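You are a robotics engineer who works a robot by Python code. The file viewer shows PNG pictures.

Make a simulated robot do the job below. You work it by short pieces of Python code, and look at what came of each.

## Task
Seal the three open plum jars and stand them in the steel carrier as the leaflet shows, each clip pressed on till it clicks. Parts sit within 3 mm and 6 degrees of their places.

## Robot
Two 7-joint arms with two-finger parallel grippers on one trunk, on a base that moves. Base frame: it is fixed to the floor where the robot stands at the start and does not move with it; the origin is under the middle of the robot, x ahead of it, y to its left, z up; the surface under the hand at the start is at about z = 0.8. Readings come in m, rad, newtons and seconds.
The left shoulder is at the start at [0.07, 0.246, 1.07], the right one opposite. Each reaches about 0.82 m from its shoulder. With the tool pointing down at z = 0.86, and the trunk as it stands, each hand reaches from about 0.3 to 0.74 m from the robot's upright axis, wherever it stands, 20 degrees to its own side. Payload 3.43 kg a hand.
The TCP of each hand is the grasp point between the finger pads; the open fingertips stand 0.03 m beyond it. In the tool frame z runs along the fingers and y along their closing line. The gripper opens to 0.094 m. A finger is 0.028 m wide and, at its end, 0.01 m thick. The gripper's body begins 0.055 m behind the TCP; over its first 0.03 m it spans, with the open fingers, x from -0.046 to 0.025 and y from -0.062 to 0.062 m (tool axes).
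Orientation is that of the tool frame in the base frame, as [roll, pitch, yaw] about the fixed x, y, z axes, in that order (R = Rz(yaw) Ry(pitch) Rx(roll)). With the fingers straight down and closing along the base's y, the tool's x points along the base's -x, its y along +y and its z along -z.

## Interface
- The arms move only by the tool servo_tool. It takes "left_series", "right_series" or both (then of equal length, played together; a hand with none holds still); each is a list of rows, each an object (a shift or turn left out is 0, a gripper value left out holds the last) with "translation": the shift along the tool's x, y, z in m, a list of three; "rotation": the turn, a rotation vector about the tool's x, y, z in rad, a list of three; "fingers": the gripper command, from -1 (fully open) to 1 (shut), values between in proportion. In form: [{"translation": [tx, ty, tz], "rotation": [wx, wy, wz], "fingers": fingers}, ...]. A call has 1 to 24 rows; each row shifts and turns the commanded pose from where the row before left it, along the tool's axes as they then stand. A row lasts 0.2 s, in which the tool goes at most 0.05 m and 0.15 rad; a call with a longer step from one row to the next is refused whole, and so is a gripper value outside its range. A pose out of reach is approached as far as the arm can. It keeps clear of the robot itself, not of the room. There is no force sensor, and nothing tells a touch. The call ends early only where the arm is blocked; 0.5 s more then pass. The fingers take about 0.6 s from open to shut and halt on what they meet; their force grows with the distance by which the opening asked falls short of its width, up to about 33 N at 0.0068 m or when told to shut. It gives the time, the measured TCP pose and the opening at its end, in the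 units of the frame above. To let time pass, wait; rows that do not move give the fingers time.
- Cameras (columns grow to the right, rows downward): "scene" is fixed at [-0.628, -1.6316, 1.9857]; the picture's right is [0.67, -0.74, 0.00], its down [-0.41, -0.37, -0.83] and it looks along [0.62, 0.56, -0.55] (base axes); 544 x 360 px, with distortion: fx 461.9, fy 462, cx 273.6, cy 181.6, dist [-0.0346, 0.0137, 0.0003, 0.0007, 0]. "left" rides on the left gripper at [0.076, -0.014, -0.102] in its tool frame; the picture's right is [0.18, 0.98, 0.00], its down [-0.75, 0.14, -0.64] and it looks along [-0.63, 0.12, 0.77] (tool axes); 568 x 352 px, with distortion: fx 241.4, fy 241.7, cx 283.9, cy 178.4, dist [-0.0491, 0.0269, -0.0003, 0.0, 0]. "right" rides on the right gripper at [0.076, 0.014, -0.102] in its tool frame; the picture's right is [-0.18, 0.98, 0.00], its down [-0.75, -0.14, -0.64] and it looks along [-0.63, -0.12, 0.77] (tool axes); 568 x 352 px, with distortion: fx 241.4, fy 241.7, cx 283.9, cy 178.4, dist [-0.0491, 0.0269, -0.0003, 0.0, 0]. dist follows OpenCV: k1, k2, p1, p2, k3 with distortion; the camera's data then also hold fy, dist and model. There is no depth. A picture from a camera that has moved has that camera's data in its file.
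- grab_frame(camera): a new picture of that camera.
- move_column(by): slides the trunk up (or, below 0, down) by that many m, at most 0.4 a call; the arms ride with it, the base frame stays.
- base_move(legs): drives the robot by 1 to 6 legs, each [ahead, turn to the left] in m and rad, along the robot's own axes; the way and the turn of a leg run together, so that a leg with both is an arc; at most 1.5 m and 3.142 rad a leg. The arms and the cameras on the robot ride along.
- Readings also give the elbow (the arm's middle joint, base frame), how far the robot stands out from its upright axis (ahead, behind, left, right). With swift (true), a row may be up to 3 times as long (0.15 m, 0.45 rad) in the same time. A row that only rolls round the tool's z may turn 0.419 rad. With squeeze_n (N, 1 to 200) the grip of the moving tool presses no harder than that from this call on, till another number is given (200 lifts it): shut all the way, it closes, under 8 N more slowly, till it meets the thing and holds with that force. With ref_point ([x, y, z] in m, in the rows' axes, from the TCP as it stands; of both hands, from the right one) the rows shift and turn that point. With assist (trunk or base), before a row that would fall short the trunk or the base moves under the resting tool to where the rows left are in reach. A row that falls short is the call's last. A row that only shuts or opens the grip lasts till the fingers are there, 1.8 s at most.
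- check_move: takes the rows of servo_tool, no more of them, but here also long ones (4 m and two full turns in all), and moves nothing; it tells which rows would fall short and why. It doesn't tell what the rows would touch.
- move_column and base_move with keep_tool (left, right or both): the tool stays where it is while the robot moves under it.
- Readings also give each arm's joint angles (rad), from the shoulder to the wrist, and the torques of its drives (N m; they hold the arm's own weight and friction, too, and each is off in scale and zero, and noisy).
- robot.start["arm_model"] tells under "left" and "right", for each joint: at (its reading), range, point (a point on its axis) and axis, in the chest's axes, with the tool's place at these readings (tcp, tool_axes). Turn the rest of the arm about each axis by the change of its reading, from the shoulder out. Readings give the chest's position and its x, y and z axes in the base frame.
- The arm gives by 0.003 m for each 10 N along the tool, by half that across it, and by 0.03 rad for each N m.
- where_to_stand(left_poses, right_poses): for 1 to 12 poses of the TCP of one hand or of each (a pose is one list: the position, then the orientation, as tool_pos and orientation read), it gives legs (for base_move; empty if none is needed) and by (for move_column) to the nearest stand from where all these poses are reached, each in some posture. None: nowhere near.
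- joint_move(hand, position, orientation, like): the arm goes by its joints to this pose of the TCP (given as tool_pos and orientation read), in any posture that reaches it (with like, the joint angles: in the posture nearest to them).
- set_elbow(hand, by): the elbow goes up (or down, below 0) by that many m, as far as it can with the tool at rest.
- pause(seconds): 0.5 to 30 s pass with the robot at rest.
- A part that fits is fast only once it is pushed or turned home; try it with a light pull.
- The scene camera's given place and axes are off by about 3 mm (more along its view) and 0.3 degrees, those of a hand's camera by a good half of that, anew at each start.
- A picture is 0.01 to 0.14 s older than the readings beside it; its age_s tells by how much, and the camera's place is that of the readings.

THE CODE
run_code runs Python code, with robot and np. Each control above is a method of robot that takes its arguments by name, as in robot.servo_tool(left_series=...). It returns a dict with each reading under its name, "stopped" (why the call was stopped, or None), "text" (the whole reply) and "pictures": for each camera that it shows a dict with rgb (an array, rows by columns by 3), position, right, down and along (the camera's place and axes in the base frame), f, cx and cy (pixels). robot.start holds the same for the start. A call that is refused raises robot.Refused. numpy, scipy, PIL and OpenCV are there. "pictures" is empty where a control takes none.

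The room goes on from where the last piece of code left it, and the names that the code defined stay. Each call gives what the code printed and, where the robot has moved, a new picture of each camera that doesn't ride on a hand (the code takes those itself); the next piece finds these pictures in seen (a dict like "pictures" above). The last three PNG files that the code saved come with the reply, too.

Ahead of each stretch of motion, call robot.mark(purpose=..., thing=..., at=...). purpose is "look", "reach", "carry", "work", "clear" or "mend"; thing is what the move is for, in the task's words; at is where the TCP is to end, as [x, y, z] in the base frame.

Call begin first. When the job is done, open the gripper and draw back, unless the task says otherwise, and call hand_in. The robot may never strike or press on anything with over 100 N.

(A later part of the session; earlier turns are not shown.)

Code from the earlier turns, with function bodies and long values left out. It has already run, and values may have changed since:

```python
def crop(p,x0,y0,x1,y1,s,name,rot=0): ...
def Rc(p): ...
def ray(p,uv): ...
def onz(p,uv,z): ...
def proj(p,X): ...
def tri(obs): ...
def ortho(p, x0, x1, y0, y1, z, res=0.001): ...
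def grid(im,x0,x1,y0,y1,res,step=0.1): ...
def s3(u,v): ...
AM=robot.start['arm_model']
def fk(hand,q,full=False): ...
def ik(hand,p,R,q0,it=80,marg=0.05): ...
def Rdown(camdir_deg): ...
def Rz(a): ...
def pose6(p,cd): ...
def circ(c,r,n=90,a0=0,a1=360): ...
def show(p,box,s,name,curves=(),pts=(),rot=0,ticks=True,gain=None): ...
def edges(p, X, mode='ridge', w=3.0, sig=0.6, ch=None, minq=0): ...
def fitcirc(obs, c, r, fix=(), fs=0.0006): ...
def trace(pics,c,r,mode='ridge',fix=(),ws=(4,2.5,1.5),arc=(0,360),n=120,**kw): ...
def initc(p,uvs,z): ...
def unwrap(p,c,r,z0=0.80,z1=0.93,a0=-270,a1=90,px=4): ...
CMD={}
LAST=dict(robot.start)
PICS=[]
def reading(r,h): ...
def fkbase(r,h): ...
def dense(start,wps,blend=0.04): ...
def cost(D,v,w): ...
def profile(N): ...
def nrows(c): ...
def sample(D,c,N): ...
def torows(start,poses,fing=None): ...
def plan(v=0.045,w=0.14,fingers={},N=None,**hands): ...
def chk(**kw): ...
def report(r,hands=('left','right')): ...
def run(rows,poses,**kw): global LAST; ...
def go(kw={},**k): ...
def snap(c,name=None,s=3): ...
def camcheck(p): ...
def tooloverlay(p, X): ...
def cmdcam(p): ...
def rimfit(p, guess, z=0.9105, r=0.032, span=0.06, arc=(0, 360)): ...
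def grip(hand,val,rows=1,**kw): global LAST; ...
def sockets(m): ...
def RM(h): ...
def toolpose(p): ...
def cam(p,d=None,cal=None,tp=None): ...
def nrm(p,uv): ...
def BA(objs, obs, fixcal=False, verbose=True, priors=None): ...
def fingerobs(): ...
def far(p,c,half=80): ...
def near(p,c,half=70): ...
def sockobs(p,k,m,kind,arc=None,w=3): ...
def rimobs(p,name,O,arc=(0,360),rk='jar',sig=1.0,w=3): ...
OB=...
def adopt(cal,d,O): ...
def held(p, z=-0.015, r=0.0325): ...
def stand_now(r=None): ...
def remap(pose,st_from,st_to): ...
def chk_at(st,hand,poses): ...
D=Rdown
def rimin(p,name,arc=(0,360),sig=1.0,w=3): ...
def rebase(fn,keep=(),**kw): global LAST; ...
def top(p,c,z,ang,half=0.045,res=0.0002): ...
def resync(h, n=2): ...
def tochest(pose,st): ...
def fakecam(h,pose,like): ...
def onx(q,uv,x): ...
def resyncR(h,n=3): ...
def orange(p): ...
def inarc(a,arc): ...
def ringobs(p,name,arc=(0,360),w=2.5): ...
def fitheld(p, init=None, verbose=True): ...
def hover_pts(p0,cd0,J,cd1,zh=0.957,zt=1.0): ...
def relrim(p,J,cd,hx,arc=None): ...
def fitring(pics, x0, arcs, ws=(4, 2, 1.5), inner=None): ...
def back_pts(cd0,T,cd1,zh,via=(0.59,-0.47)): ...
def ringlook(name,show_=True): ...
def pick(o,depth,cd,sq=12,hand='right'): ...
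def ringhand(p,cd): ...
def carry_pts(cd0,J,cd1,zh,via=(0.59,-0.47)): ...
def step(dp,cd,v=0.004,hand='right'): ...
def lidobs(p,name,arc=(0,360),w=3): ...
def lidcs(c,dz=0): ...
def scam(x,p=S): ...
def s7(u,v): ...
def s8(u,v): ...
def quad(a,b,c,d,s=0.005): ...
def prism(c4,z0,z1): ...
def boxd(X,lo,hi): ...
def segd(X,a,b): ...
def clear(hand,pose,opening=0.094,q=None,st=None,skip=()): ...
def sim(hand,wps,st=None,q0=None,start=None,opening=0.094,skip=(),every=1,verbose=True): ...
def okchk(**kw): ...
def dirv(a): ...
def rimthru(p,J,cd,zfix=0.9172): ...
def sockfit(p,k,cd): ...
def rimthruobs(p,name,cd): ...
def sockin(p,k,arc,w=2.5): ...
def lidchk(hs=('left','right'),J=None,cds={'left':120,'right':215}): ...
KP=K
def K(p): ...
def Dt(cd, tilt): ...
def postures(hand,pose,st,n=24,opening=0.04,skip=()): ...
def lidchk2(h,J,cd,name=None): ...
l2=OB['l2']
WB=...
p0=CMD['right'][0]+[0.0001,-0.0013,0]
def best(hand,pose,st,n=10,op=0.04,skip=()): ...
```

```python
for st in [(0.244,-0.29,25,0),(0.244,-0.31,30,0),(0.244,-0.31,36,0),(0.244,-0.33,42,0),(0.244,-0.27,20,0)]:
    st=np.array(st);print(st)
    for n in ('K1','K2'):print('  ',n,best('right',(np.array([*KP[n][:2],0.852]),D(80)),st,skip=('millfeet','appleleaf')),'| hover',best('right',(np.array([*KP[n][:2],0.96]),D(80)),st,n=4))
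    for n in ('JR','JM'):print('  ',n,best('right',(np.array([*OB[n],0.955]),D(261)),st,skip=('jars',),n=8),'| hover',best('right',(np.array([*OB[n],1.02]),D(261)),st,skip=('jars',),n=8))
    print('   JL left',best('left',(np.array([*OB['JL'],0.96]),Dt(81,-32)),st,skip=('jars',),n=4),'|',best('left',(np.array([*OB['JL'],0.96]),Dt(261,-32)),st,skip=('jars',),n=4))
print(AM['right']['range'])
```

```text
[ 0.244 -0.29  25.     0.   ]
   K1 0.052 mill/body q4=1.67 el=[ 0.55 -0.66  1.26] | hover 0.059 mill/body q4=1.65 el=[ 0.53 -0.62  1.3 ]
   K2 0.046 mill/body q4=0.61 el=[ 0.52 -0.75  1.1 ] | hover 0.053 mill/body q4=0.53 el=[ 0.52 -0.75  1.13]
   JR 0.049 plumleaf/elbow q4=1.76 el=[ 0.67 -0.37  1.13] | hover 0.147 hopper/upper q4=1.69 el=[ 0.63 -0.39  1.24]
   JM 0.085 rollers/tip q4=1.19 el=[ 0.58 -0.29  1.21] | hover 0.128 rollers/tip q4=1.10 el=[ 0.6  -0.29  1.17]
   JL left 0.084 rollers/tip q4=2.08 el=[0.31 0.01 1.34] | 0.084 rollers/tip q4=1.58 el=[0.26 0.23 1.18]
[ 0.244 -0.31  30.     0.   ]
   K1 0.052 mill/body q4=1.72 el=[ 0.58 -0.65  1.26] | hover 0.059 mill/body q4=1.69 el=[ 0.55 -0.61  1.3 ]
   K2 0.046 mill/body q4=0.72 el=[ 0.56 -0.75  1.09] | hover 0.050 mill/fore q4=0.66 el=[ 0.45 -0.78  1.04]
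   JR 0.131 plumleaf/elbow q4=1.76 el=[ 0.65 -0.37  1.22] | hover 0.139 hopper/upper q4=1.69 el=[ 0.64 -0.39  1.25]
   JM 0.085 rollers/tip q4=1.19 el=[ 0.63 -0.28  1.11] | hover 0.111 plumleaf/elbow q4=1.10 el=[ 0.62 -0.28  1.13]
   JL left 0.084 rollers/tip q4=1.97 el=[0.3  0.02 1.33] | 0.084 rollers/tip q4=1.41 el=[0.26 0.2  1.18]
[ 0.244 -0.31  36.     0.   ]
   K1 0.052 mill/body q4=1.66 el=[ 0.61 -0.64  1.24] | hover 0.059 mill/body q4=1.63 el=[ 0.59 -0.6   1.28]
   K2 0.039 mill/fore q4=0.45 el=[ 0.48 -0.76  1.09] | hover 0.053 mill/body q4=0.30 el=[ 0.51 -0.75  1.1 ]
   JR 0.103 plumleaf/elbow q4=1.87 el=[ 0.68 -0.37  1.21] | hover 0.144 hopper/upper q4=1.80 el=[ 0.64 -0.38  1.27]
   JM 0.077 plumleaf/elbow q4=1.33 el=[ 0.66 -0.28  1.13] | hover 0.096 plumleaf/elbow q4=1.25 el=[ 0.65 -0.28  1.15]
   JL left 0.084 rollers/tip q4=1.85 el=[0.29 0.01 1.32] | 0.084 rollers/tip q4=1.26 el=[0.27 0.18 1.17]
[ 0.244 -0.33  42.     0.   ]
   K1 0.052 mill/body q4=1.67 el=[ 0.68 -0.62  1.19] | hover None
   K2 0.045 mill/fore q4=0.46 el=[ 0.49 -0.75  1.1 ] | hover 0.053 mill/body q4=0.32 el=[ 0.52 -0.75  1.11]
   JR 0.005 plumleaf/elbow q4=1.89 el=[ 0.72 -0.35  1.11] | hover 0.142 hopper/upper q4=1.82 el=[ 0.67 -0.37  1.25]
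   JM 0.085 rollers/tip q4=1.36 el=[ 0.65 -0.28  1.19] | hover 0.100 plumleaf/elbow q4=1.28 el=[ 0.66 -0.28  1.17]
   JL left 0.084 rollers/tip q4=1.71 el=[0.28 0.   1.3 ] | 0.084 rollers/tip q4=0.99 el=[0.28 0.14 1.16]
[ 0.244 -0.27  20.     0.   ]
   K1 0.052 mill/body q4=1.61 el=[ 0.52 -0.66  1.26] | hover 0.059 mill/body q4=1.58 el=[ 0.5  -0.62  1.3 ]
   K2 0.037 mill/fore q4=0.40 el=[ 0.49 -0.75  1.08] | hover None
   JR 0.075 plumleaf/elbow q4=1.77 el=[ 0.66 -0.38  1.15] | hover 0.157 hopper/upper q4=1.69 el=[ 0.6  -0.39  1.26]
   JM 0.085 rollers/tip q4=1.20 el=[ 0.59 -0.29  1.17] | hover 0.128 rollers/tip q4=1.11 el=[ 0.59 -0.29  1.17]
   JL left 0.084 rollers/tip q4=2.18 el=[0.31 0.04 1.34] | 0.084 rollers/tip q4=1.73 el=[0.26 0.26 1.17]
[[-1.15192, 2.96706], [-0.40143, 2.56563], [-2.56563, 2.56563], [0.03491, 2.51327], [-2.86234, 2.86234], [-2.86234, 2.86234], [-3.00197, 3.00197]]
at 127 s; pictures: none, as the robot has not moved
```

```python
robot.mark(purpose='clear',thing='third glass lid',at=[0.5586,0.0418,0.985])
r=go(right=[(CMD['right'][0]+[-0.0003,0.0002,0.004],D(215))],v=0.006)
r=grip('right',-1)
r=go(right=[(CMD['right'][0]+[0,0,0.04],D(215))],v=0.02)
b=lidchk2('right',OB['JM'],215);show(b[0],(0,0,568,352),2,'r.png')
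```

```text
right t 127.7 pos [0.5584 0.0411 0.9474] err mm [0.2 0.5 0.9] fk [-0.1  1.4  0.3] rot [ 0.003 -0.004 -0.006] open 0.0863 q [1.503, 0.087, 1.815, 1.92, -0.724, -2.286, 1.967]
right t 128.3 pos [0.5593 0.0401 0.9481] err mm [ 1.1 -0.5  1.6] fk [-0.5  0.5 -0.1] rot [ 0.005 -0.004 -0.   ] open 0.094 q [1.501, 0.089, 1.815, 1.923, -0.724, -2.288, 1.96]
right t 129.6 pos [0.5595 0.0399 0.9875] err mm [ 1.3 -0.7  1. ] fk [0.6 1.  1.4] rot [ 0.002 -0.002  0.002] open 0.094 q [1.593, 0.082, 1.85, 1.89, -0.614, -2.307, 1.972]
pic 84 right
right lid [0.5599 0.0413 0.9251 0.0298] 0.08 lid-tool mm [  0.4   0.4 -62.8] in tool [-0.3  0.  62.8]
right rim free z [0.5594 0.0413 0.9195] 0.18 fixed z [0.5601 0.0418]
right neck-lid [-0.1  0.2 -6.8]
at 130 s; pictures: scene, right.png, r.png
```

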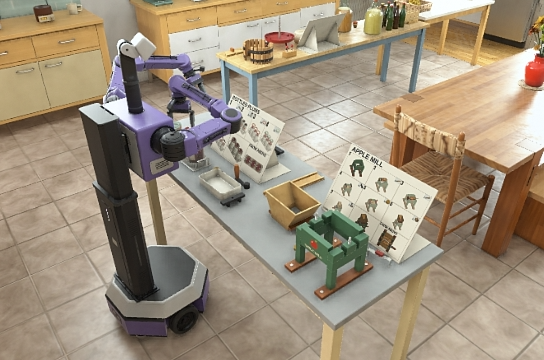

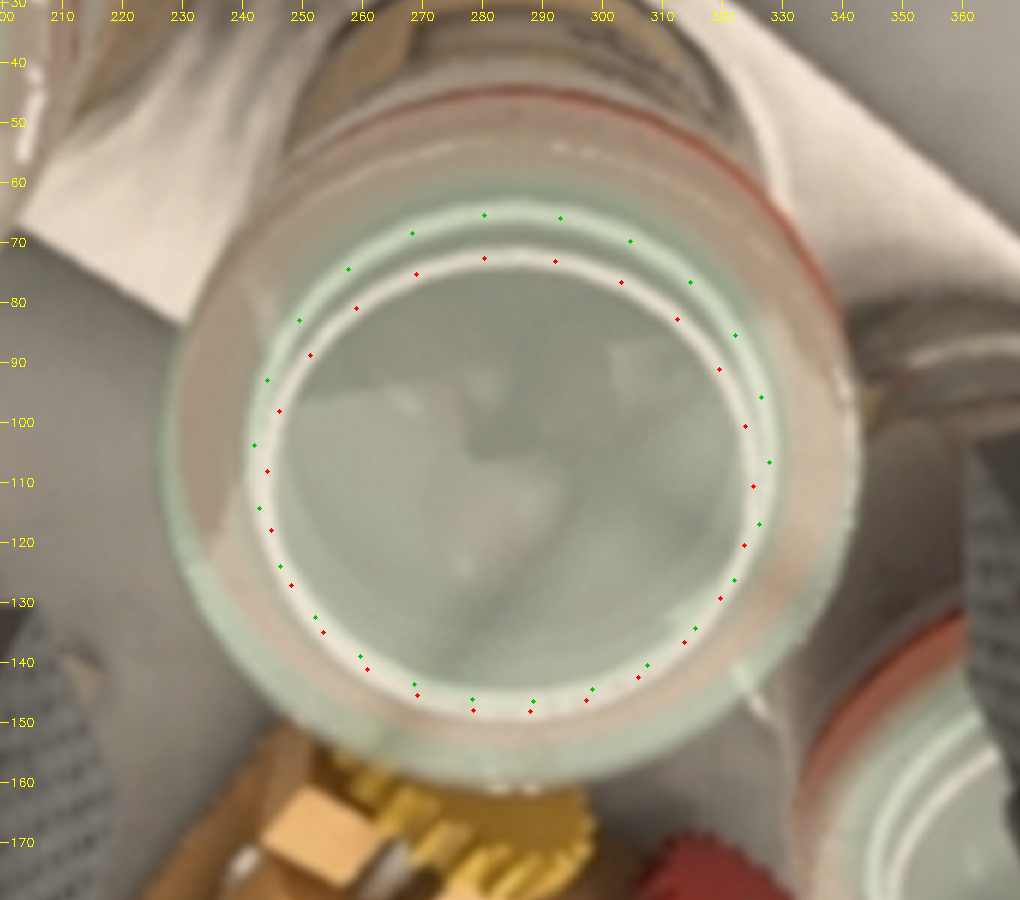

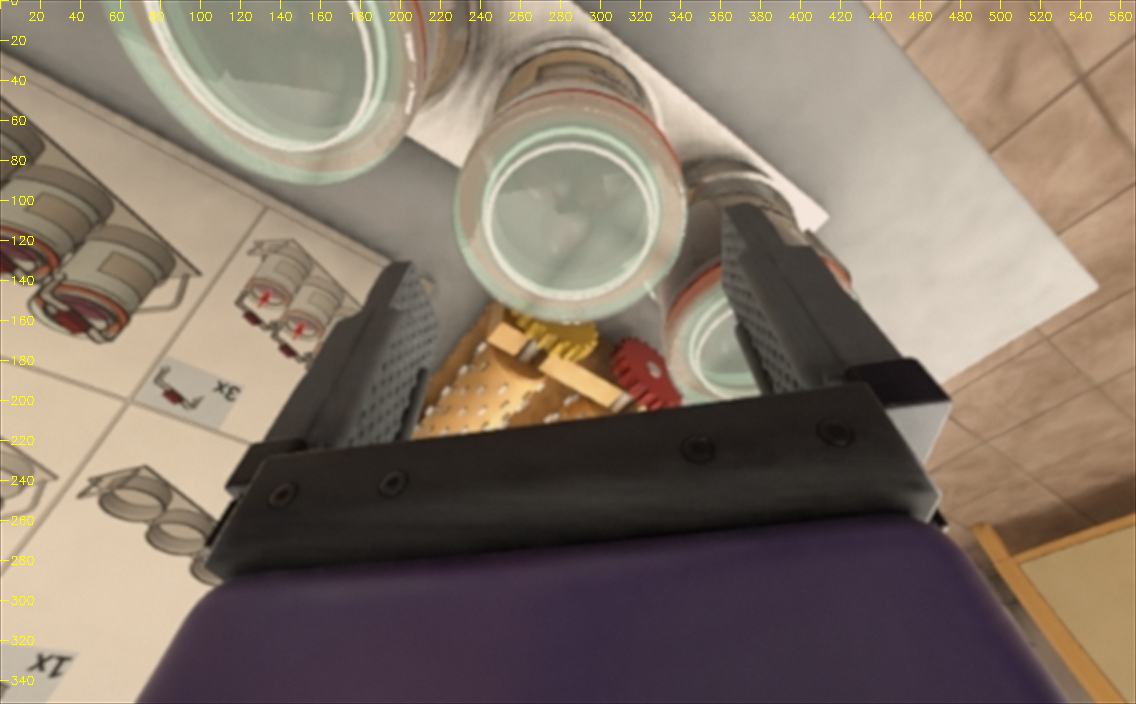

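```python
stN=stand_now();stB=np.array([0.244,-0.31,28,0])
trR=remap((np.array([0.62,-0.635,1.07]),D(100)),stB,stN);print(trR[0],np.degrees(np.arctan2(trR[1][1,0],trR[1][0,0])))
WR=[([0.558,0.025,1.025],D(212),0.02),([0.56,-0.28,1.06],D(140),0.08),trR]
qR,w,e=sim('right',WR,skip=('jars',))
for s_ in [(0.244,-0.01,-28,0),(0.244,-0.31,-90,0),(0.244,-0.31,-40,0),(0.244,-0.31,-20,0),(0.244,-0.31,0,0),(0.244,-0.31,15,0),(0.244,-0.31,30,0)]:
    s_=np.array(s_);print(s_,clear('right',remap(trR,stN,s_),0.04,qR,s_))
for hd in (-5,-12,-20,-28,-33):
    s_=np.array([stN[0],stN[1],hd,stN[3]]);print(hd,clear('left',remap(CMD['left'],stN,s_),0.05,np.array(LAST['left_joint angles']),s_))
okchk(right=WR)
```

```text
[ 0.3838 -0.4873  1.0743] 66.99750039428926
min clear 0.117 ('rollers', 'tip', array([0.558, 0.038, 0.994])) ik err 0.0926 q end [ 1.43  2.41  2.33  2.31  0.02 -2.57  2.98]
[  0.244  -0.01  -28.      0.   ] (np.float64(0.2671676783550475), 'tray', 'upper')
[  0.244  -0.31  -90.      0.   ] (np.float64(0.39393946804641855), 'tray', 'upper')
[  0.244  -0.31  -40.      0.   ] (np.float64(0.22527612655294055), 'mill', 'tip')
[  0.244  -0.31  -20.      0.   ] (np.float64(0.07909938303037245), 'mill', 'tip')
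[ 0.244 -0.31   0.     0.   ] (np.float64(0.11169287797887058), 'mill', 'tip')
[ 0.244 -0.31  15.     0.   ] (np.float64(0.10759737129832544), 'mill', 'elbow')
[ 0.244 -0.31  30.     0.   ] (np.float64(0.10337038157247591), 'mill', 'elbow')
-5 (np.float64(0.09643607962474073), 'rollers', 'tip')
-12 (np.float64(0.05828352701218256), 'rollers', 'tip')
-20 (np.float64(0.05707571534616657), 'rollers', 'tip')
-28 (np.float64(0.06639220021990601), 'plumleaf', 'body')
-33 (np.float64(0.04396128122975184), 'plumleaf', 'body')
21 rows: right hand would fall short: row 14, 15, 16, 17, 18, 19, 20, 21 (row 14: joint 1, 7 at its end (1 is at the shoulder); short by 0.018 m and 0.087 rad; another posture of the arm reaches the last pose; with assist the robot looks for a place from which the rows are in reach)
at 130 s; pictures: scene
```

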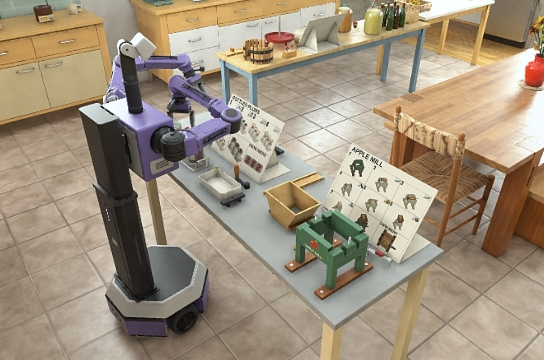

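```python
for P,cd in [([0.61,-0.80,1.07],90),([0.63,-0.78,1.06],95),([0.62,-0.83,1.06],90)]:
    trB=(np.array(P),D(cd));trR=remap(trB,stB,stN);print(trR[0])
    WR=[([0.56,0.025,1.015],D(212),0.02),([0.62,-0.28,1.035],D(160),0.1),([0.55,-0.56,1.055],D(105),0.1),trR]
    qR,w,e=sim('right',WR,skip=('jars',))
    print(min((clear('right',remap(trR,stN,np.array([0.244,-0.31,h_,0])),0.04,qR,np.array([0.244,-0.31,h_,0]))+(h_,) for h_ in range(-40,32,4))))
    sim('right',[([0.59,-0.91,0.95],D(80)),([0.59,-0.91,0.852],D(80))],st=stB,q0=qR,start=trB,opening=0.035,skip=('appleleaf',))
    okchk(right=WR)
```

```text
[ 0.2856 -0.6202  1.0743]
min clear 0.089 ('plumleaf', 'tip', array([ 0.58 , -0.438,  1.046])) ik err 0.0001 q end [ 1.52  2.51  2.14  1.93 -0.04 -2.84  2.83]
(np.float64(0.05099999999999963), 'mill', 'tip', 8)
min clear 0.005 ('hopper', 'fore', array([ 0.59 , -0.91 ,  0.852])) ik err 0.0365 q end [ 2.34  2.55  1.6   1.71 -0.94 -2.84  2.45]
23 rows: every row is in reach
[ 0.3132 -0.6143  1.0643]
min clear 0.089 ('plumleaf', 'tip', array([ 0.582, -0.433,  1.046])) ik err 0.0001 q end [ 1.56  2.45  2.11  1.97 -0.06 -2.84  2.83]
(np.float64(0.04099999999999973), 'mill', 'tip', -8)
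min clear 0.005 ('hopper', 'fore', array([ 0.59 , -0.91 ,  0.852])) ik err 0.0365 q end [ 2.34  2.55  1.6   1.71 -0.94 -2.84  2.45]
22 rows: every row is in reach
[ 0.2776 -0.6508  1.0643]
min clear 0.089 ('plumleaf', 'tip', array([ 0.581, -0.438,  1.046])) ik err 0.0001 q end [ 1.55  2.47  2.09  1.83 -0.13 -2.84  2.75]
(np.float64(0.040999999999999606), 'mill', 'tip', 12)
min clear 0.005 ('hopper', 'fore', array([ 0.59 , -0.91 ,  0.852])) ik err 0.0365 q end [ 2.34  2.55  1.6   1.71 -0.94 -2.84  2.45]
23 rows: every row is in reach
at 130 s; pictures: scene
```

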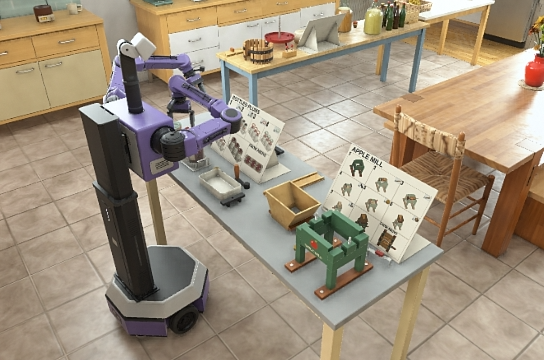

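```python
def cycle(st,verbose=False,cdp=261):
    st=np.array(st,float);q=np.array(LAST['right_joint angles']);stn=stN.copy();stn[3]=st[3]
    cur=remap(CMD['right'],stN,st);res=[]
    def seg(name,wps,skip=()):
        nonlocal q,cur
        q,w,e=sim('right',wps,st=st,q0=q,start=cur,opening=0.035,skip=skip,every=2,verbose=False);cur=(np.array(wps[-1][0],float),wps[-1][1])
        res.append('%s c%.3f %s/%s e%.3f q%s'%(name,w[0],w[1],w[2],e,np.round(q,1)));return e
    mid=([0.66,-0.55,1.04],D(150),0.12)
    cur=(np.array([*OB['JR'],1.02]),D(261));q,_=ik('right',*tochest(cur,st),q)
    e=seg('K1',[mid,([0.595,-0.88,0.98],D(84),0.05),([0.59,-0.91,0.90],D(80))],('jars',))
    e+=seg('JM',[([0.595,-0.88,1.0],D(84),0.05),mid,([0.56,-0.02,1.03],D(255),0.04),([*OB['JM'],0.96],D(261))],('jars',))
    e+=seg('K2',[([0.56,0.02,1.02],D(258),0.03),mid,([0.575,-1.0,1.0],D(84),0.05),([0.552,-1.08,0.90],D(80))],('jars',))
    e+=seg('JR',[([0.56,-1.06,0.99],D(82),0.05),mid,([0.55,-0.09,1.03],D(255),0.04),([*OB['JR'],0.96],D(261))],('jars',))
    print(st,'E=%.3f'%e);[print('    ',r_) for r_ in res]
for st in [(0.244,-0.29,18,0.08),(0.244,-0.29,22,0.1),(0.22,-0.29,22,0.05),(0.244,-0.34,0,0.1),(0.244,-0.31,10,0.1)]: cycle(st)
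```

```text
[ 0.244 -0.29  18.     0.08 ] E=0.003
     K1 c0.038 plumleaf/elbow e0.000 q[ 1.7  2.3  1.4  1.7 -1.1 -1.8  2. ]
     JM c0.039 plumleaf/elbow e0.002 q[ 1.6 -0.4  1.6  1.1 -1.  -1.9  1. ]
     K2 c0.031 mill/fore e0.000 q[ 2.7  2.1  1.5  0.7 -1.9 -2.2  1.4]
     JR c0.034 mill/fore e0.000 q[ 1.6 -0.   1.5  1.7 -0.9 -1.9  1.2]
[ 0.244 -0.29  22.     0.1  ] E=0.049
     K1 c0.029 plumleaf/elbow e0.016 q[ 1.3  2.4  1.4  1.7 -1.  -1.4  1.8]
     JM c0.017 plumleaf/elbow e0.009 q[ 1.1 -0.4  2.   1.1 -1.4 -2.4  1.2]
     K2 c0.028 plumleaf/elbow e0.008 q[ 1.7  2.   1.2  0.6 -0.9 -1.6  1.2]
     JR c0.016 plumleaf/elbow e0.015 q[ 0.9 -0.1  2.   1.7 -0.9 -2.8  1.7]
[ 0.22 -0.29 22.    0.05] E=0.000
     K1 c0.040 plumleaf/elbow e0.000 q[ 1.9  2.4  1.5  1.6 -1.1 -2.1  2.1]
     JM c0.042 plumleaf/elbow e0.000 q[ 1.2 -0.4  2.1  1.1 -1.2 -2.5  1.2]
     K2 c0.041 plumleaf/elbow e0.000 q[ 2.   2.   1.6  0.6 -1.3 -2.   1.4]
     JR c0.044 plumleaf/elbow e0.000 q[ 1.3  0.   1.9  1.7 -0.9 -2.5  1.5]
[ 0.244 -0.34   0.     0.1  ] E=0.743
     K1 c0.041 appleleaf/tip e0.089 q[ 2.2  2.   0.9  1.8 -1.2 -1.9  2.3]
     JM c0.045 appleleaf/tip e0.277 q[ 1.6 -0.4  1.5  0.9 -1.1 -1.7  0.9]
     K2 c0.046 mill/body e0.273 q[ 2.3  1.8  0.9  1.2 -1.1 -1.8  1.7]
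     JR c0.046 mill/body e0.104 q[ 1.4 -0.4  1.7  1.2 -1.2 -2.   1. ]
[ 0.244 -0.31  10.     0.1  ] E=0.284
     K1 c0.041 appleleaf/tip e0.000 q[ 1.4  2.1  1.4  1.8 -1.1 -1.5  2. ]
     JM c0.045 appleleaf/tip e0.144 q[ 1.4 -0.4  1.7  0.9 -1.2 -2.   1. ]
     K2 c0.031 mill/elbow e0.139 q[ 2.6  2.1  1.1  1.  -1.5 -2.1  1.6]
     JR c0.034 mill/elbow e0.000 q[ 1.6 -0.3  1.5  1.4 -0.9 -1.7  1. ]
at 130 s; pictures: none, as the robot has not moved
```

```python
qL0=np.array(LAST['left_joint angles'])
for hd in (-18,-22,-25):
    s_=np.array([stN[0],stN[1],hd,stN[3]]);print('heading',hd);s0_=remap(CMD['left'],stN,s_);print(s0_[0])
    R3=Dt(260,-32);G3=np.array([0.9025,-0.111,0.828])-0.022*R3[:,2]
    q1,_,_=sim('left',[([0.915,-0.02,0.95],R3,0.04),(G3+[0.003,0.012,0.04],R3,0.02),(G3,R3)],st=s_,q0=qL0,start=s0_,opening=0.04)
    RJ=Dt(81,-32);GJ=np.array([*OB['JM'],0.932])-0.022*RJ[:,2]
    W=[(G3+[0.003,0.012,0.04],R3,0.02),([0.91,0.02,0.98],Dt(255,-28),0.05),([0.80,0.10,1.01],Dt(200,-15),0.06),([0.66,0.07,1.02],Dt(125,-20),0.05),(GJ+[0,0,0.05],RJ,0.02),(GJ,RJ)]
    q2,_,_=sim('left',W,st=s_,q0=q1,start=(G3,R3),opening=0.02,skip=('jars',))
stD=np.array([0.244,-0.33,-90,0.08]);stC=np.array([0.244,-0.33,12,0.08])
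for cd in (80,260):
    for o in postures('left',(np.array([0.59,-0.91,0.852]),D(cd)),stD,n=5,opening=0.035,skip=('appleleaf',))[:3]:print('K1 left',cd,o)
for cd in (81,261):
    for o in postures('left',(np.array([*OB['JL'],0.955]),D(cd)),stC,n=4,opening=0.035,skip=('jars',))[:2]:print('JL left',cd,o)
```

```text
heading -18
[0.9105 0.1175 0.9682]
min clear 0.039 ('plumleaf', 'fore', array([ 0.905, -0.1  ,  0.847])) ik err 0.0002 q end [ 1.81  0.37  0.83  1.01 -0.12 -1.1   2.15]
min clear 0.039 ('plumleaf', 'fore', array([ 0.905, -0.097,  0.854])) ik err 0.0002 q end [ 2.14  0.48  1.26  2.29 -0.27 -2.22  1.03]
heading -22
[0.9178 0.0708 0.9682]
min clear 0.041 ('plumleaf', 'fore', array([ 0.905, -0.1  ,  0.847])) ik err 0.0002 q end [ 1.87  0.5   0.79  1.14 -0.16 -1.03  2.16]
min clear 0.041 ('plumleaf', 'fore', array([ 0.905, -0.097,  0.854])) ik err 0.0002 q end [ 2.19  0.55  1.22  2.35 -0.26 -2.19  1.05]
heading -25
[0.9211 0.0355 0.9682]
min clear 0.042 ('plumleaf', 'fore', array([ 0.905, -0.1  ,  0.847])) ik err 0.0002 q end [ 1.91  0.59  0.76  1.22 -0.2  -1.    2.16]
min clear 0.043 ('plumleaf', 'fore', array([ 0.905, -0.097,  0.854])) ik err 0.0002 q end [ 2.22  0.61  1.18  2.39 -0.26 -2.17  1.06]
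K1 left 80 ((np.float64(0.02902777266945854), 'millfeet', 'tip'), array([ 1.8 ,  0.79,  0.88,  1.31, -0.88, -1.31,  0.58]), array([ 0.68, -0.62,  1.18]))
K1 left 80 ((np.float64(0.02902777266945854), 'millfeet', 'tip'), array([ 1.81,  0.78,  0.86,  1.31, -0.87, -1.3 ,  0.58]), array([ 0.68, -0.62,  1.18]))
K1 left 80 ((np.float64(0.02902777266945854), 'millfeet', 'tip'), array([ 1.07,  0.85,  2.02,  1.31, -1.3 , -1.87,  0.81]), array([ 0.69, -0.59,  1.06]))
K1 left 260 ((np.float64(0.029027772669458544), 'millfeet', 'tip'), array([ 2.07,  0.07, -0.21,  1.31,  0.45, -0.9 ,  2.89]), array([ 0.52, -0.67,  1.26]))
K1 left 260 ((np.float64(0.029027772669458544), 'millfeet', 'tip'), array([ 2.08,  0.11, -0.16,  1.31,  0.36, -0.89,  2.93]), array([ 0.53, -0.67,  1.26]))
K1 left 260 ((np.float64(0.029027772669458544), 'millfeet', 'tip'), array([ 2.08,  0.11, -0.16,  1.31,  0.35, -0.89,  2.94]), array([ 0.53, -0.67,  1.26]))
JL left 81 ((np.float64(0.08464211776717805), 'rollers', 'tip'), array([ 2.23,  1.49,  0.87,  2.02, -0.97, -1.83, -0.85]), array([0.25, 0.22, 1.16]))
JL left 261 ((np.float64(0.08464211776717806), 'rollers', 'tip'), array([ 2.8 ,  1.35,  0.23,  2.02, -0.94, -1.65,  2.2 ]), array([0.25, 0.21, 1.21]))
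JL left 261 ((np.float64(0.08464211776717806), 'rollers', 'tip'), array([ 2.14,  1.5 ,  0.96,  2.02, -0.97, -1.84,  2.3 ]), array([0.25, 0.22, 1.16]))
at 130 s; pictures: none, as the robot has not moved
```

```python
trC=(np.array([0.585,-0.80,1.09]),D(105));trR=remap(trC,stC,stN);print(trR[0])
WR=[([0.56,0.025,1.012],D(212),0.02),([0.60,-0.28,1.015],D(160),0.1),([0.55,-0.48,1.015],D(115),0.08),trR]
qR,w,e=sim('right',WR,skip=('jars',))
print(min((clear('right',remap(trR,stN,np.array([0.244,-0.33,h_,0.08])),0.04,qR,np.array([0.244,-0.33,h_,0.08]))+(h_,) for h_ in range(-60,18,4))))
q2,_,_=sim('right',[([0.575,-1.02,1.0],D(84),0.05),([0.552,-1.08,0.93],D(80),0.03),([0.552,-1.08,0.852],D(80))],st=stC,q0=qR,start=trC,opening=0.035,skip=('appleleaf','millfeet'))
q3,_,_=sim('right',[([0.552,-1.08,0.93],D(80),0.03),([0.58,-0.98,1.0],D(88),0.05),([0.645,-0.55,1.03],D(160),0.12),([0.55,-0.09,1.02],D(255),0.04),([*OB['JR'],0.955],D(261))],st=stC,q0=q2,start=(np.array([0.552,-1.08,0.852]),D(80)),opening=0.02,skip=('jars','millfeet'))
okchk(right=WR)
```

```text
[ 0.4342 -0.5591  1.0143]
min clear 0.078 ('hopper', 'tip', array([ 0.434, -0.559,  1.014])) ik err 0.0001 q end [ 1.7   2.16  1.91  2.14 -0.31 -2.61  2.59]
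(np.float64(0.07099999999999951), 'mill', 'tip', -12)
min clear -0.010 ('mill', 'fore', array([ 0.552, -1.08 ,  0.852])) ik err 0.0002 q end [ 2.6   2.21  1.17  1.07 -1.57 -2.11  1.62]
min clear -0.007 ('mill', 'fore', array([ 0.552, -1.08 ,  0.86 ])) ik err 0.0001 q end [ 1.64 -0.28  1.5   1.37 -0.92 -1.81  1.  ]
19 rows: every row is in reach
at 130 s; pictures: scene
```

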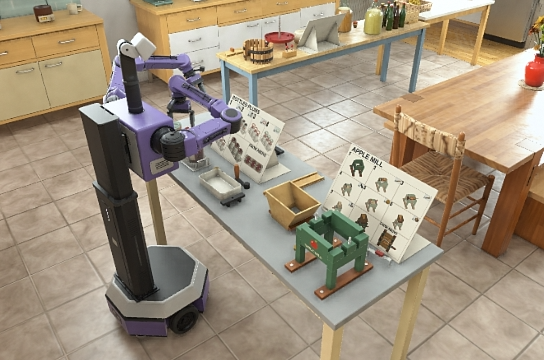

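```python
robot.mark(purpose='clear',thing='third glass lid',at=[0.47,-0.555,1.01])
trR=(np.array([0.47,-0.555,1.01]),D(100))
WR=[([0.56,0.025,1.012],D(212),0.02),([0.60,-0.28,1.015],D(160),0.1),([0.56,-0.47,1.012],D(120),0.08),trR]
sim('right',WR,skip=('jars',))
if okchk(right=WR):
    r=go(right=WR,fingers={'right':(0.25,0.3)})
    robot.mark(purpose='reach',thing='clip behind the plum leaflet',at=[0.905,-0.10,0.847])
    r=rebase(robot.base_move,legs=[[0,float(np.radians(-17.5))]])
    pl=snap('left','l.png',2)
```

```text
min clear 0.076 ('hopper', 'tip', array([ 0.47 , -0.555,  1.01 ])) ik err 0.0001 q end [ 1.72  2.05  1.86  2.1  -0.37 -2.58  2.43]
17 rows: every row is in reach
right t 133.5 pos [ 0.4683 -0.5543  1.0095] err mm [-1.7  0.7 -0.5] fk [-1.9  0.1  1.2] rot [-0.     0.001 -0.001] open 0.0348 q [1.621, 2.059, 1.939, 2.098, -0.379, -2.519, 2.377]
stand [ 0.2451 -0.011  -4.9968  0.0009] -> [  0.2449  -0.0108 -22.2717   0.0009] [0.2423, -0.008, -0.393]
left t 135.6 pos [0.9173 0.0674 0.9685] err mm [-1.  -0.2  0.3] fk [-0.9 -0.7  1.2] rot [ 0.001 -0.001 -0.003] open 0.0468 q [2.285, 0.897, 0.651, 1.342, -0.164, -1.351, 2.292]
right t 135.6 pos [ 0.2978 -0.5956  1.0106] err mm [-0.3  1.4  0.6] fk [-1.3  0.6  0.9] rot [-0.    -0.001 -0.006] open 0.0348 q [1.621, 2.058, 1.937, 2.096, -0.38, -2.515, 2.381]
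pic 85 left
at 136 s; pictures: scene, l.png
```

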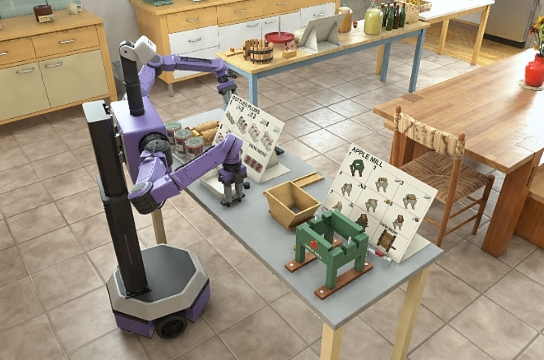

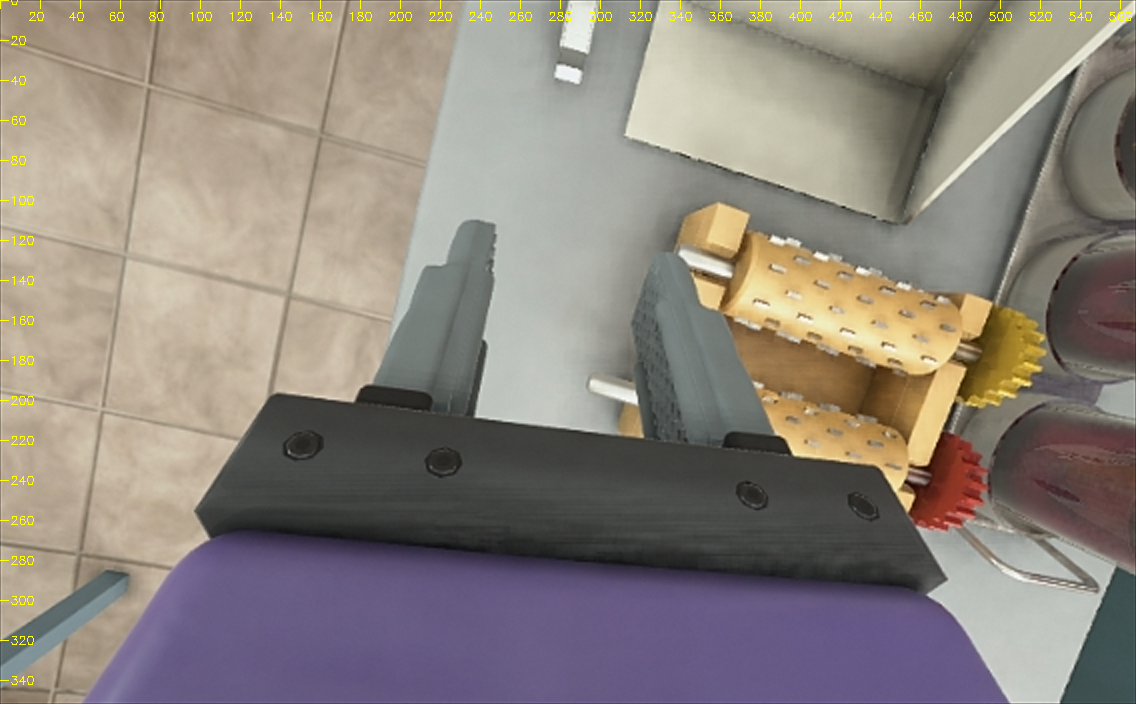

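```python
q=cam(pl)
edge=np.linspace([0.688,-0.003,0.802],[0.835,-0.03,1.063],40)
ax=np.array([np.cos(np.radians(80)),np.sin(np.radians(80)),0])
show(q,(250,0,568,150),3.5,'a.png',curves=[edge,np.array([[0.9182,-0.065,0.799],[0.9036,-0.0647,0.799],[0.9178,-0.0654,0.832],[0.9029,-0.0652,0.832],[0.876,-0.0376,0.799]])])
show(q,(260,0,330,60),12,'b.png')
for uv,z in [((278,39),0.799),((290,41.5),0.799),((280,24.5),0.83),((295,26),0.83),((283.5,0),0.83),((298.5,0),0.83),((313,67),0.799),((453,111),0.799)]:print(uv,np.round(onz(q,uv,z),4))
R3=Dt(260,-32);G3=np.array([0.9025,-0.111,0.828])-0.022*R3[:,2]
WL=[([0.914,-0.02,0.945],R3,0.04),(G3+[0.003,0.014,0.045],R3)]
sim('left',WL,opening=0.047);okchk(left=WL)
```

```text
(278, 39) [ 0.9178 -0.0653  0.799 ]
(290, 41.5) [ 0.9036 -0.0642  0.799 ]
(280, 24.5) [ 0.9182 -0.0671  0.83  ]
(295, 26) [ 0.9025 -0.0676  0.83  ]
(283.5, 0) [ 0.9164 -0.0911  0.83  ]
(298.5, 0) [ 0.901  -0.0931  0.83  ]
(313, 67) [ 0.8738 -0.0387  0.799 ]
(453, 111) [ 0.6824 -0.0058  0.799 ]
min clear 0.046 ('plumleaf', 'fore', array([ 0.908, -0.086,  0.892])) ik err 0.0001 q end [ 1.98  0.55  0.78  1.18 -0.13 -1.12  2.21]
6 rows: every row is in reach
at 136 s; pictures: scene, a.png, b.png
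```

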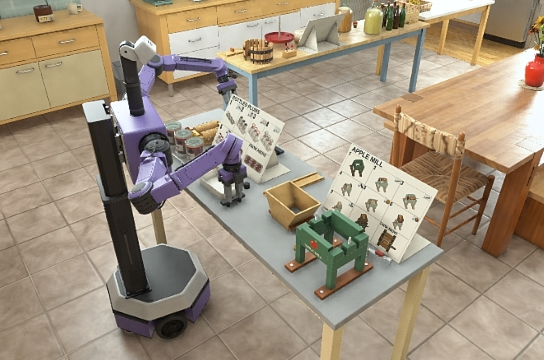

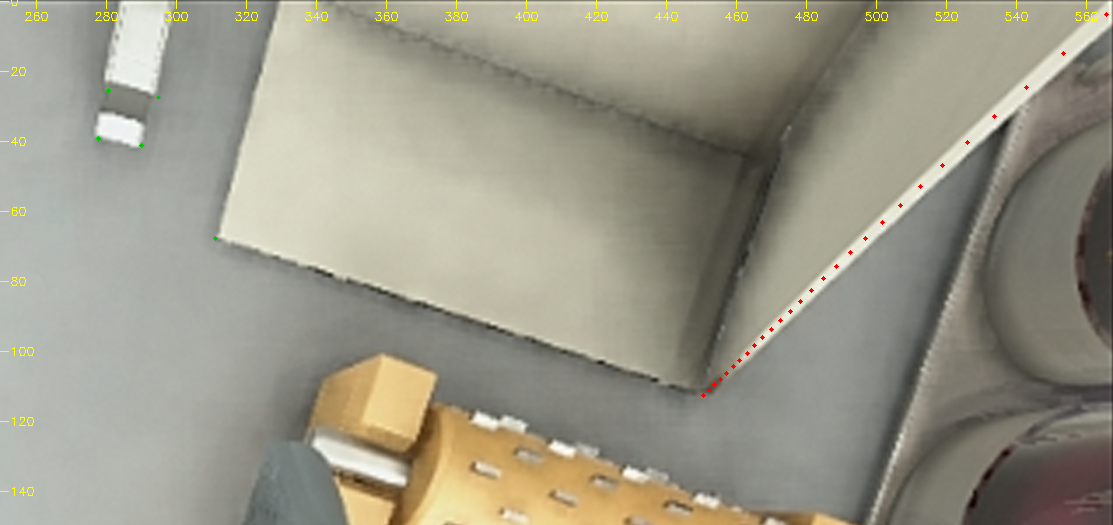

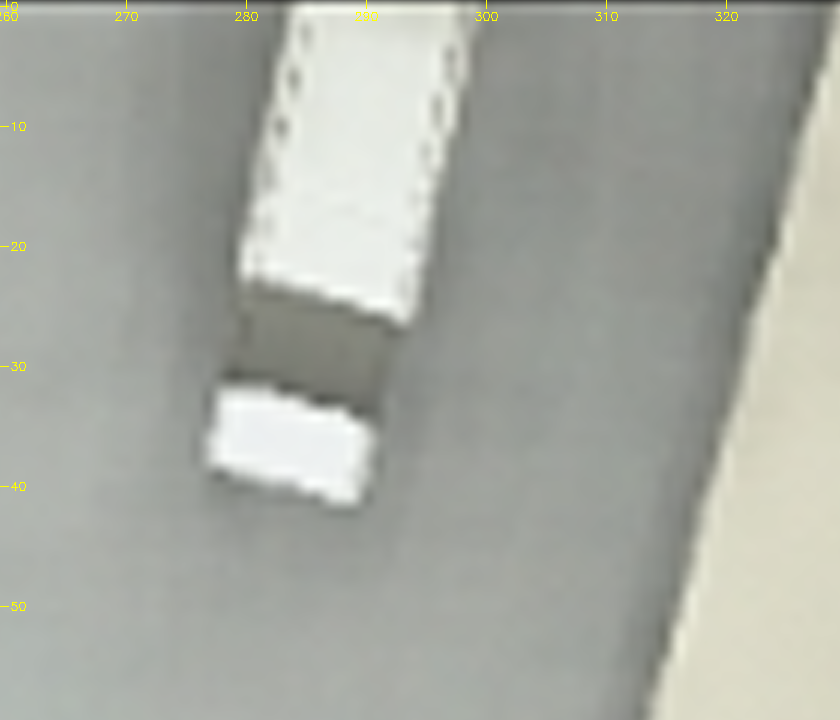

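```python
R3=Dt(265,-32);G3=np.array([0.9065,-0.115,0.828])-0.022*R3[:,2]
WL=[([0.915,-0.02,0.945],R3,0.04),(G3+[0.001,0.012,0.045],R3)]
sim('left',WL,opening=0.047)
r=go(left=WL,v=0.03)
pl=snap('left','l.png',2);pk1=pl
show(cam(pl),(220,0,360,190),6,'a.png')
```

```text
min clear 0.039 ('plumleaf', 'fore', array([ 0.909, -0.091,  0.892])) ik err 0.0001 q end [ 2.    0.54  0.75  1.22 -0.17 -1.04  2.28]
left t 137.6 pos [ 0.9083 -0.091   0.893 ] err mm [-0.2  0.4  1.3] fk [-1.  -0.8  1.2] rot [0.002 0.002 0.004] open 0.0468 q [2.014, 0.532, 0.733, 1.225, -0.148, -1.033, 2.276]
pic 86 left
at 138 s; pictures: scene, l.png, a.png
```

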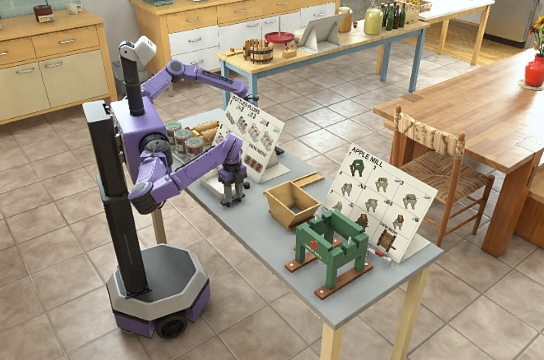

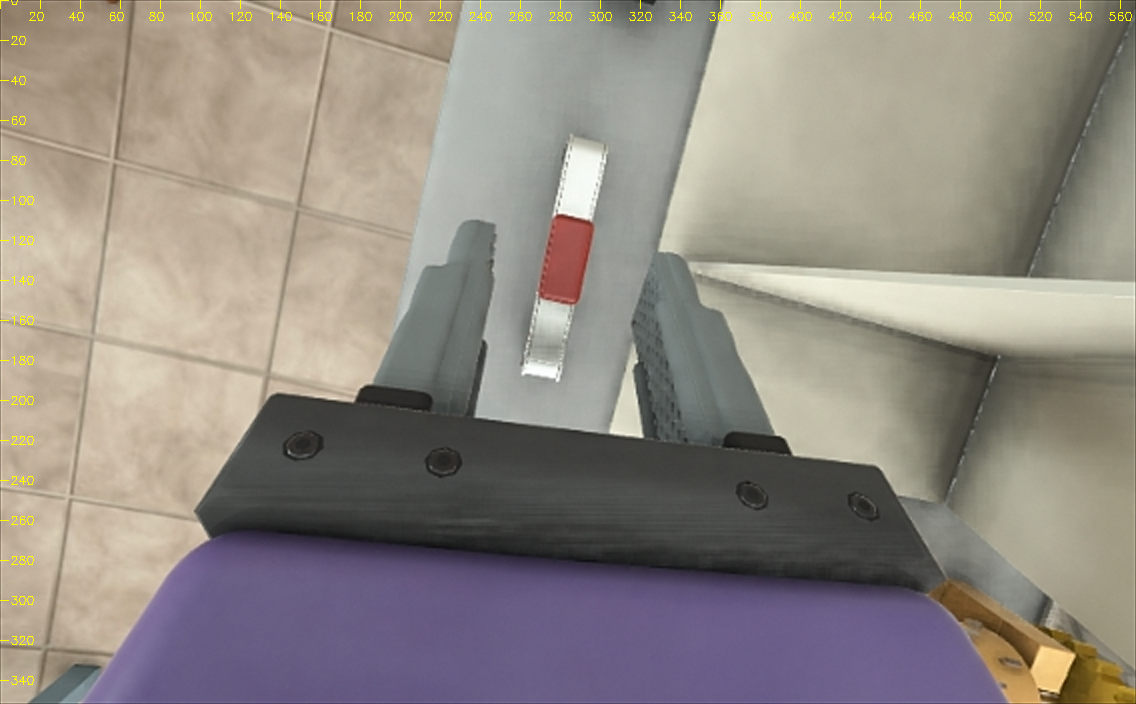

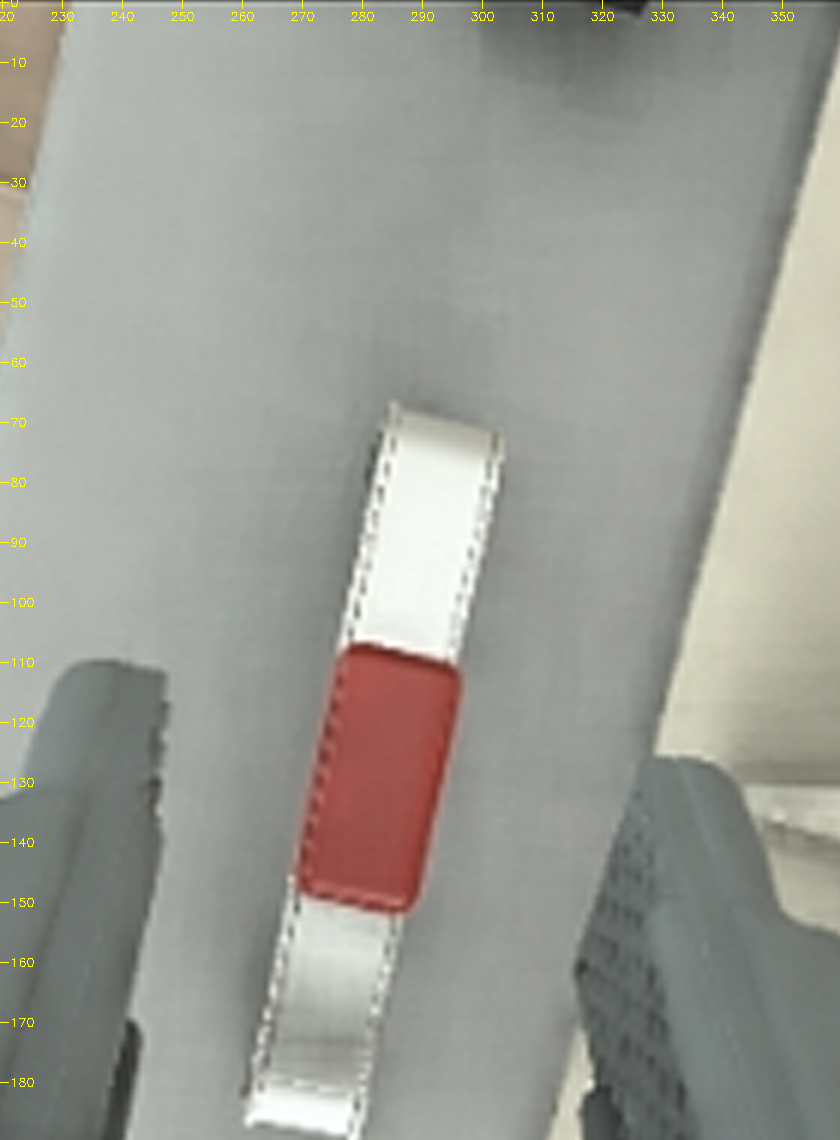

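```python
show(cam(PICS[84]),(60,110,200,230),8,'a.png',rot=140,ticks=False)
show(cam(PICS[4]),(70,165,200,225),9,'b.png',rot=180)
ps=snap('scene');show(ps,(360,235,405,270),20,'c.png')
```

```text
pic 87 scene
at 138 s; pictures: a.png, b.png, c.png
```

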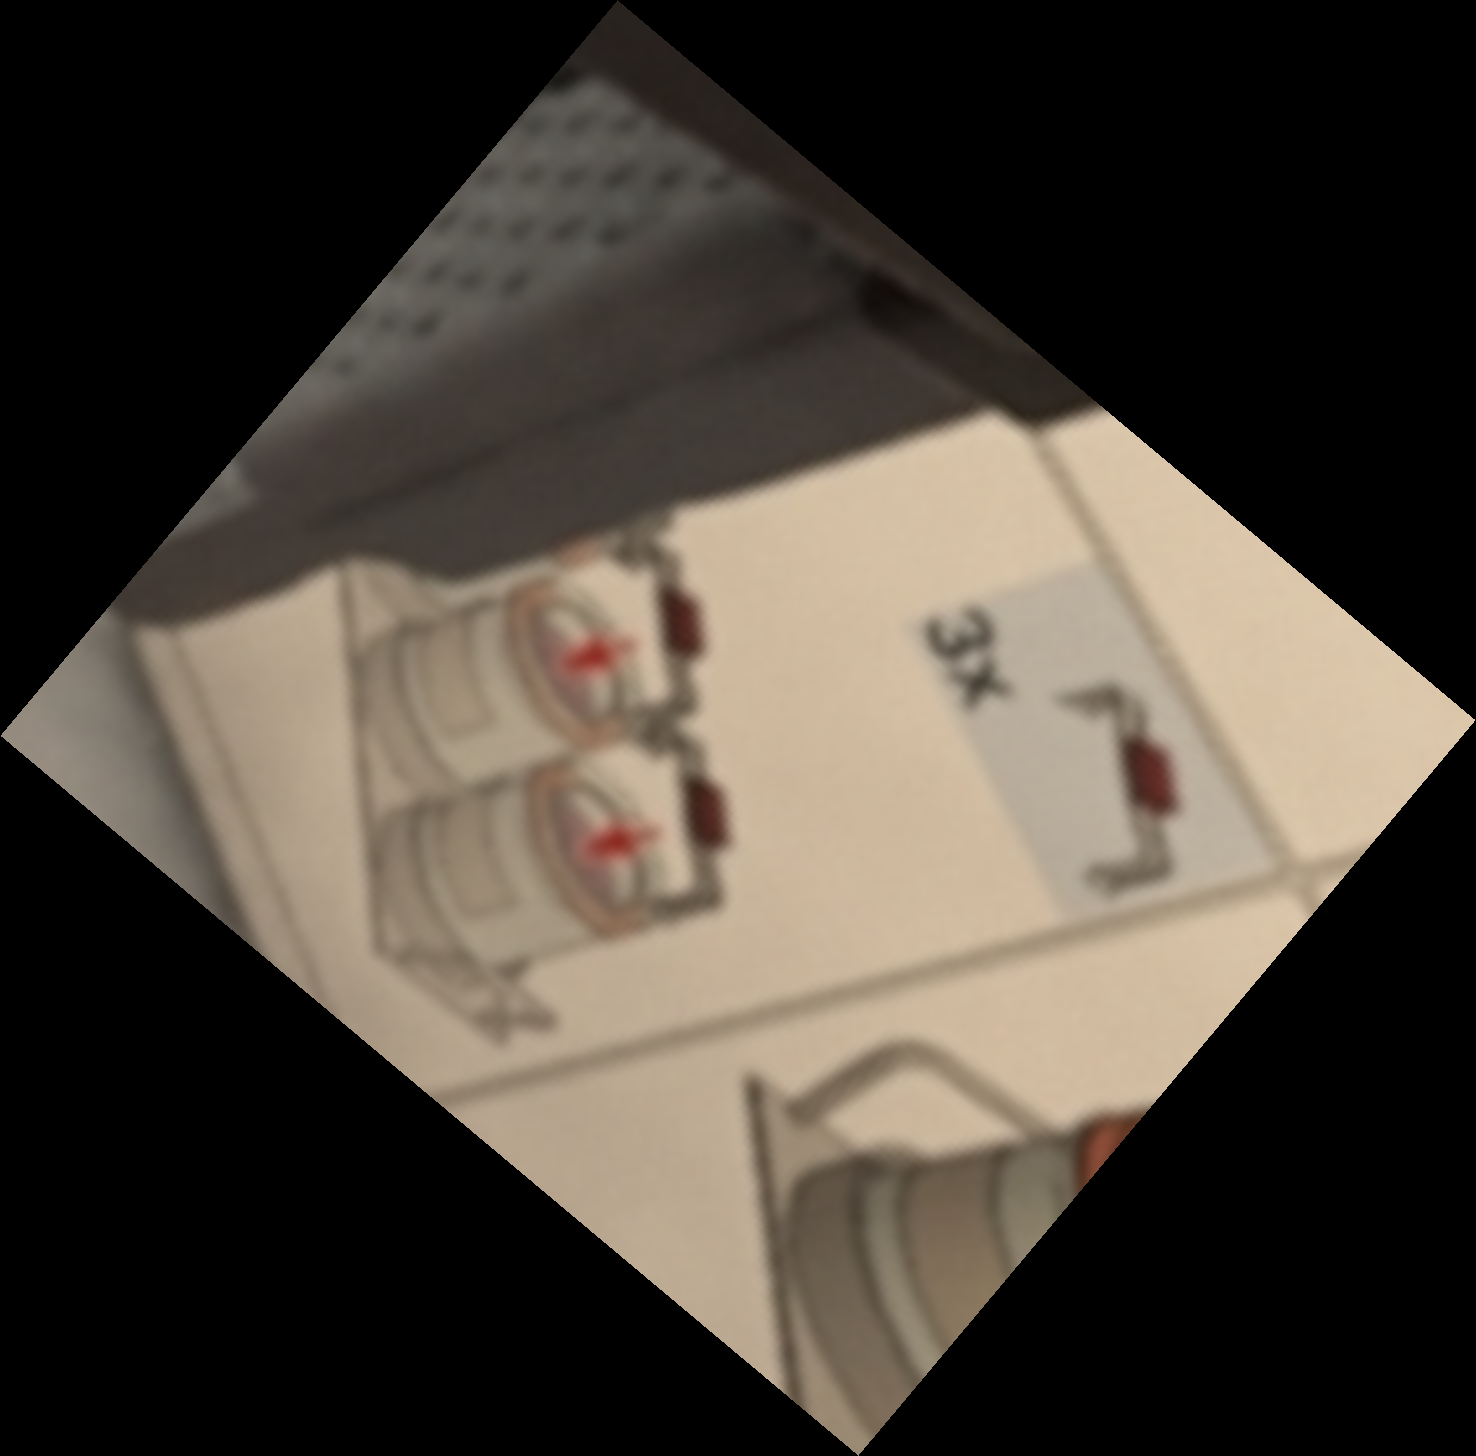

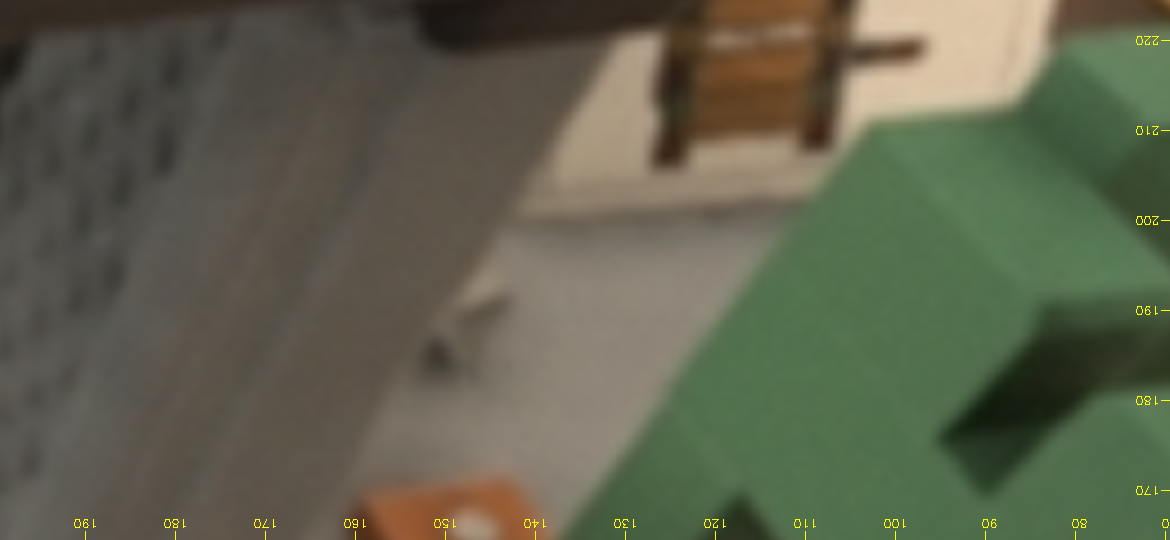

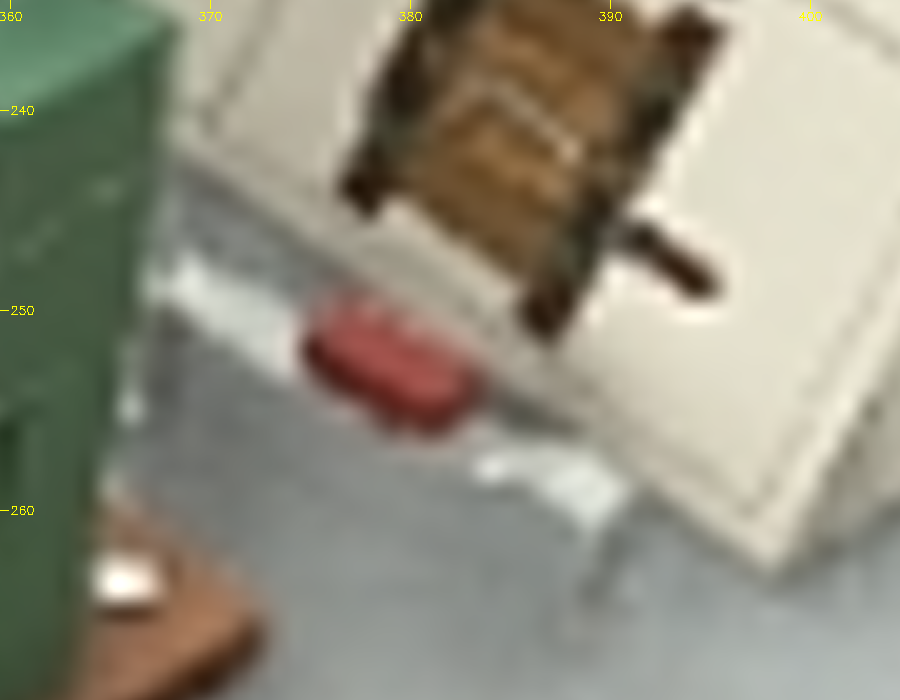

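```python
show(cam(PICS[31]),(276,184,304,218),28,'a.png')
show(cam(pk1),(252,140,298,196),17,'b.png',gain=(80,255))
show(cam(pk1),(268,60,312,120),16,'c.png',gain=(60,255))
```

```text
at 138 s; pictures: a.png, b.png, c.png
```

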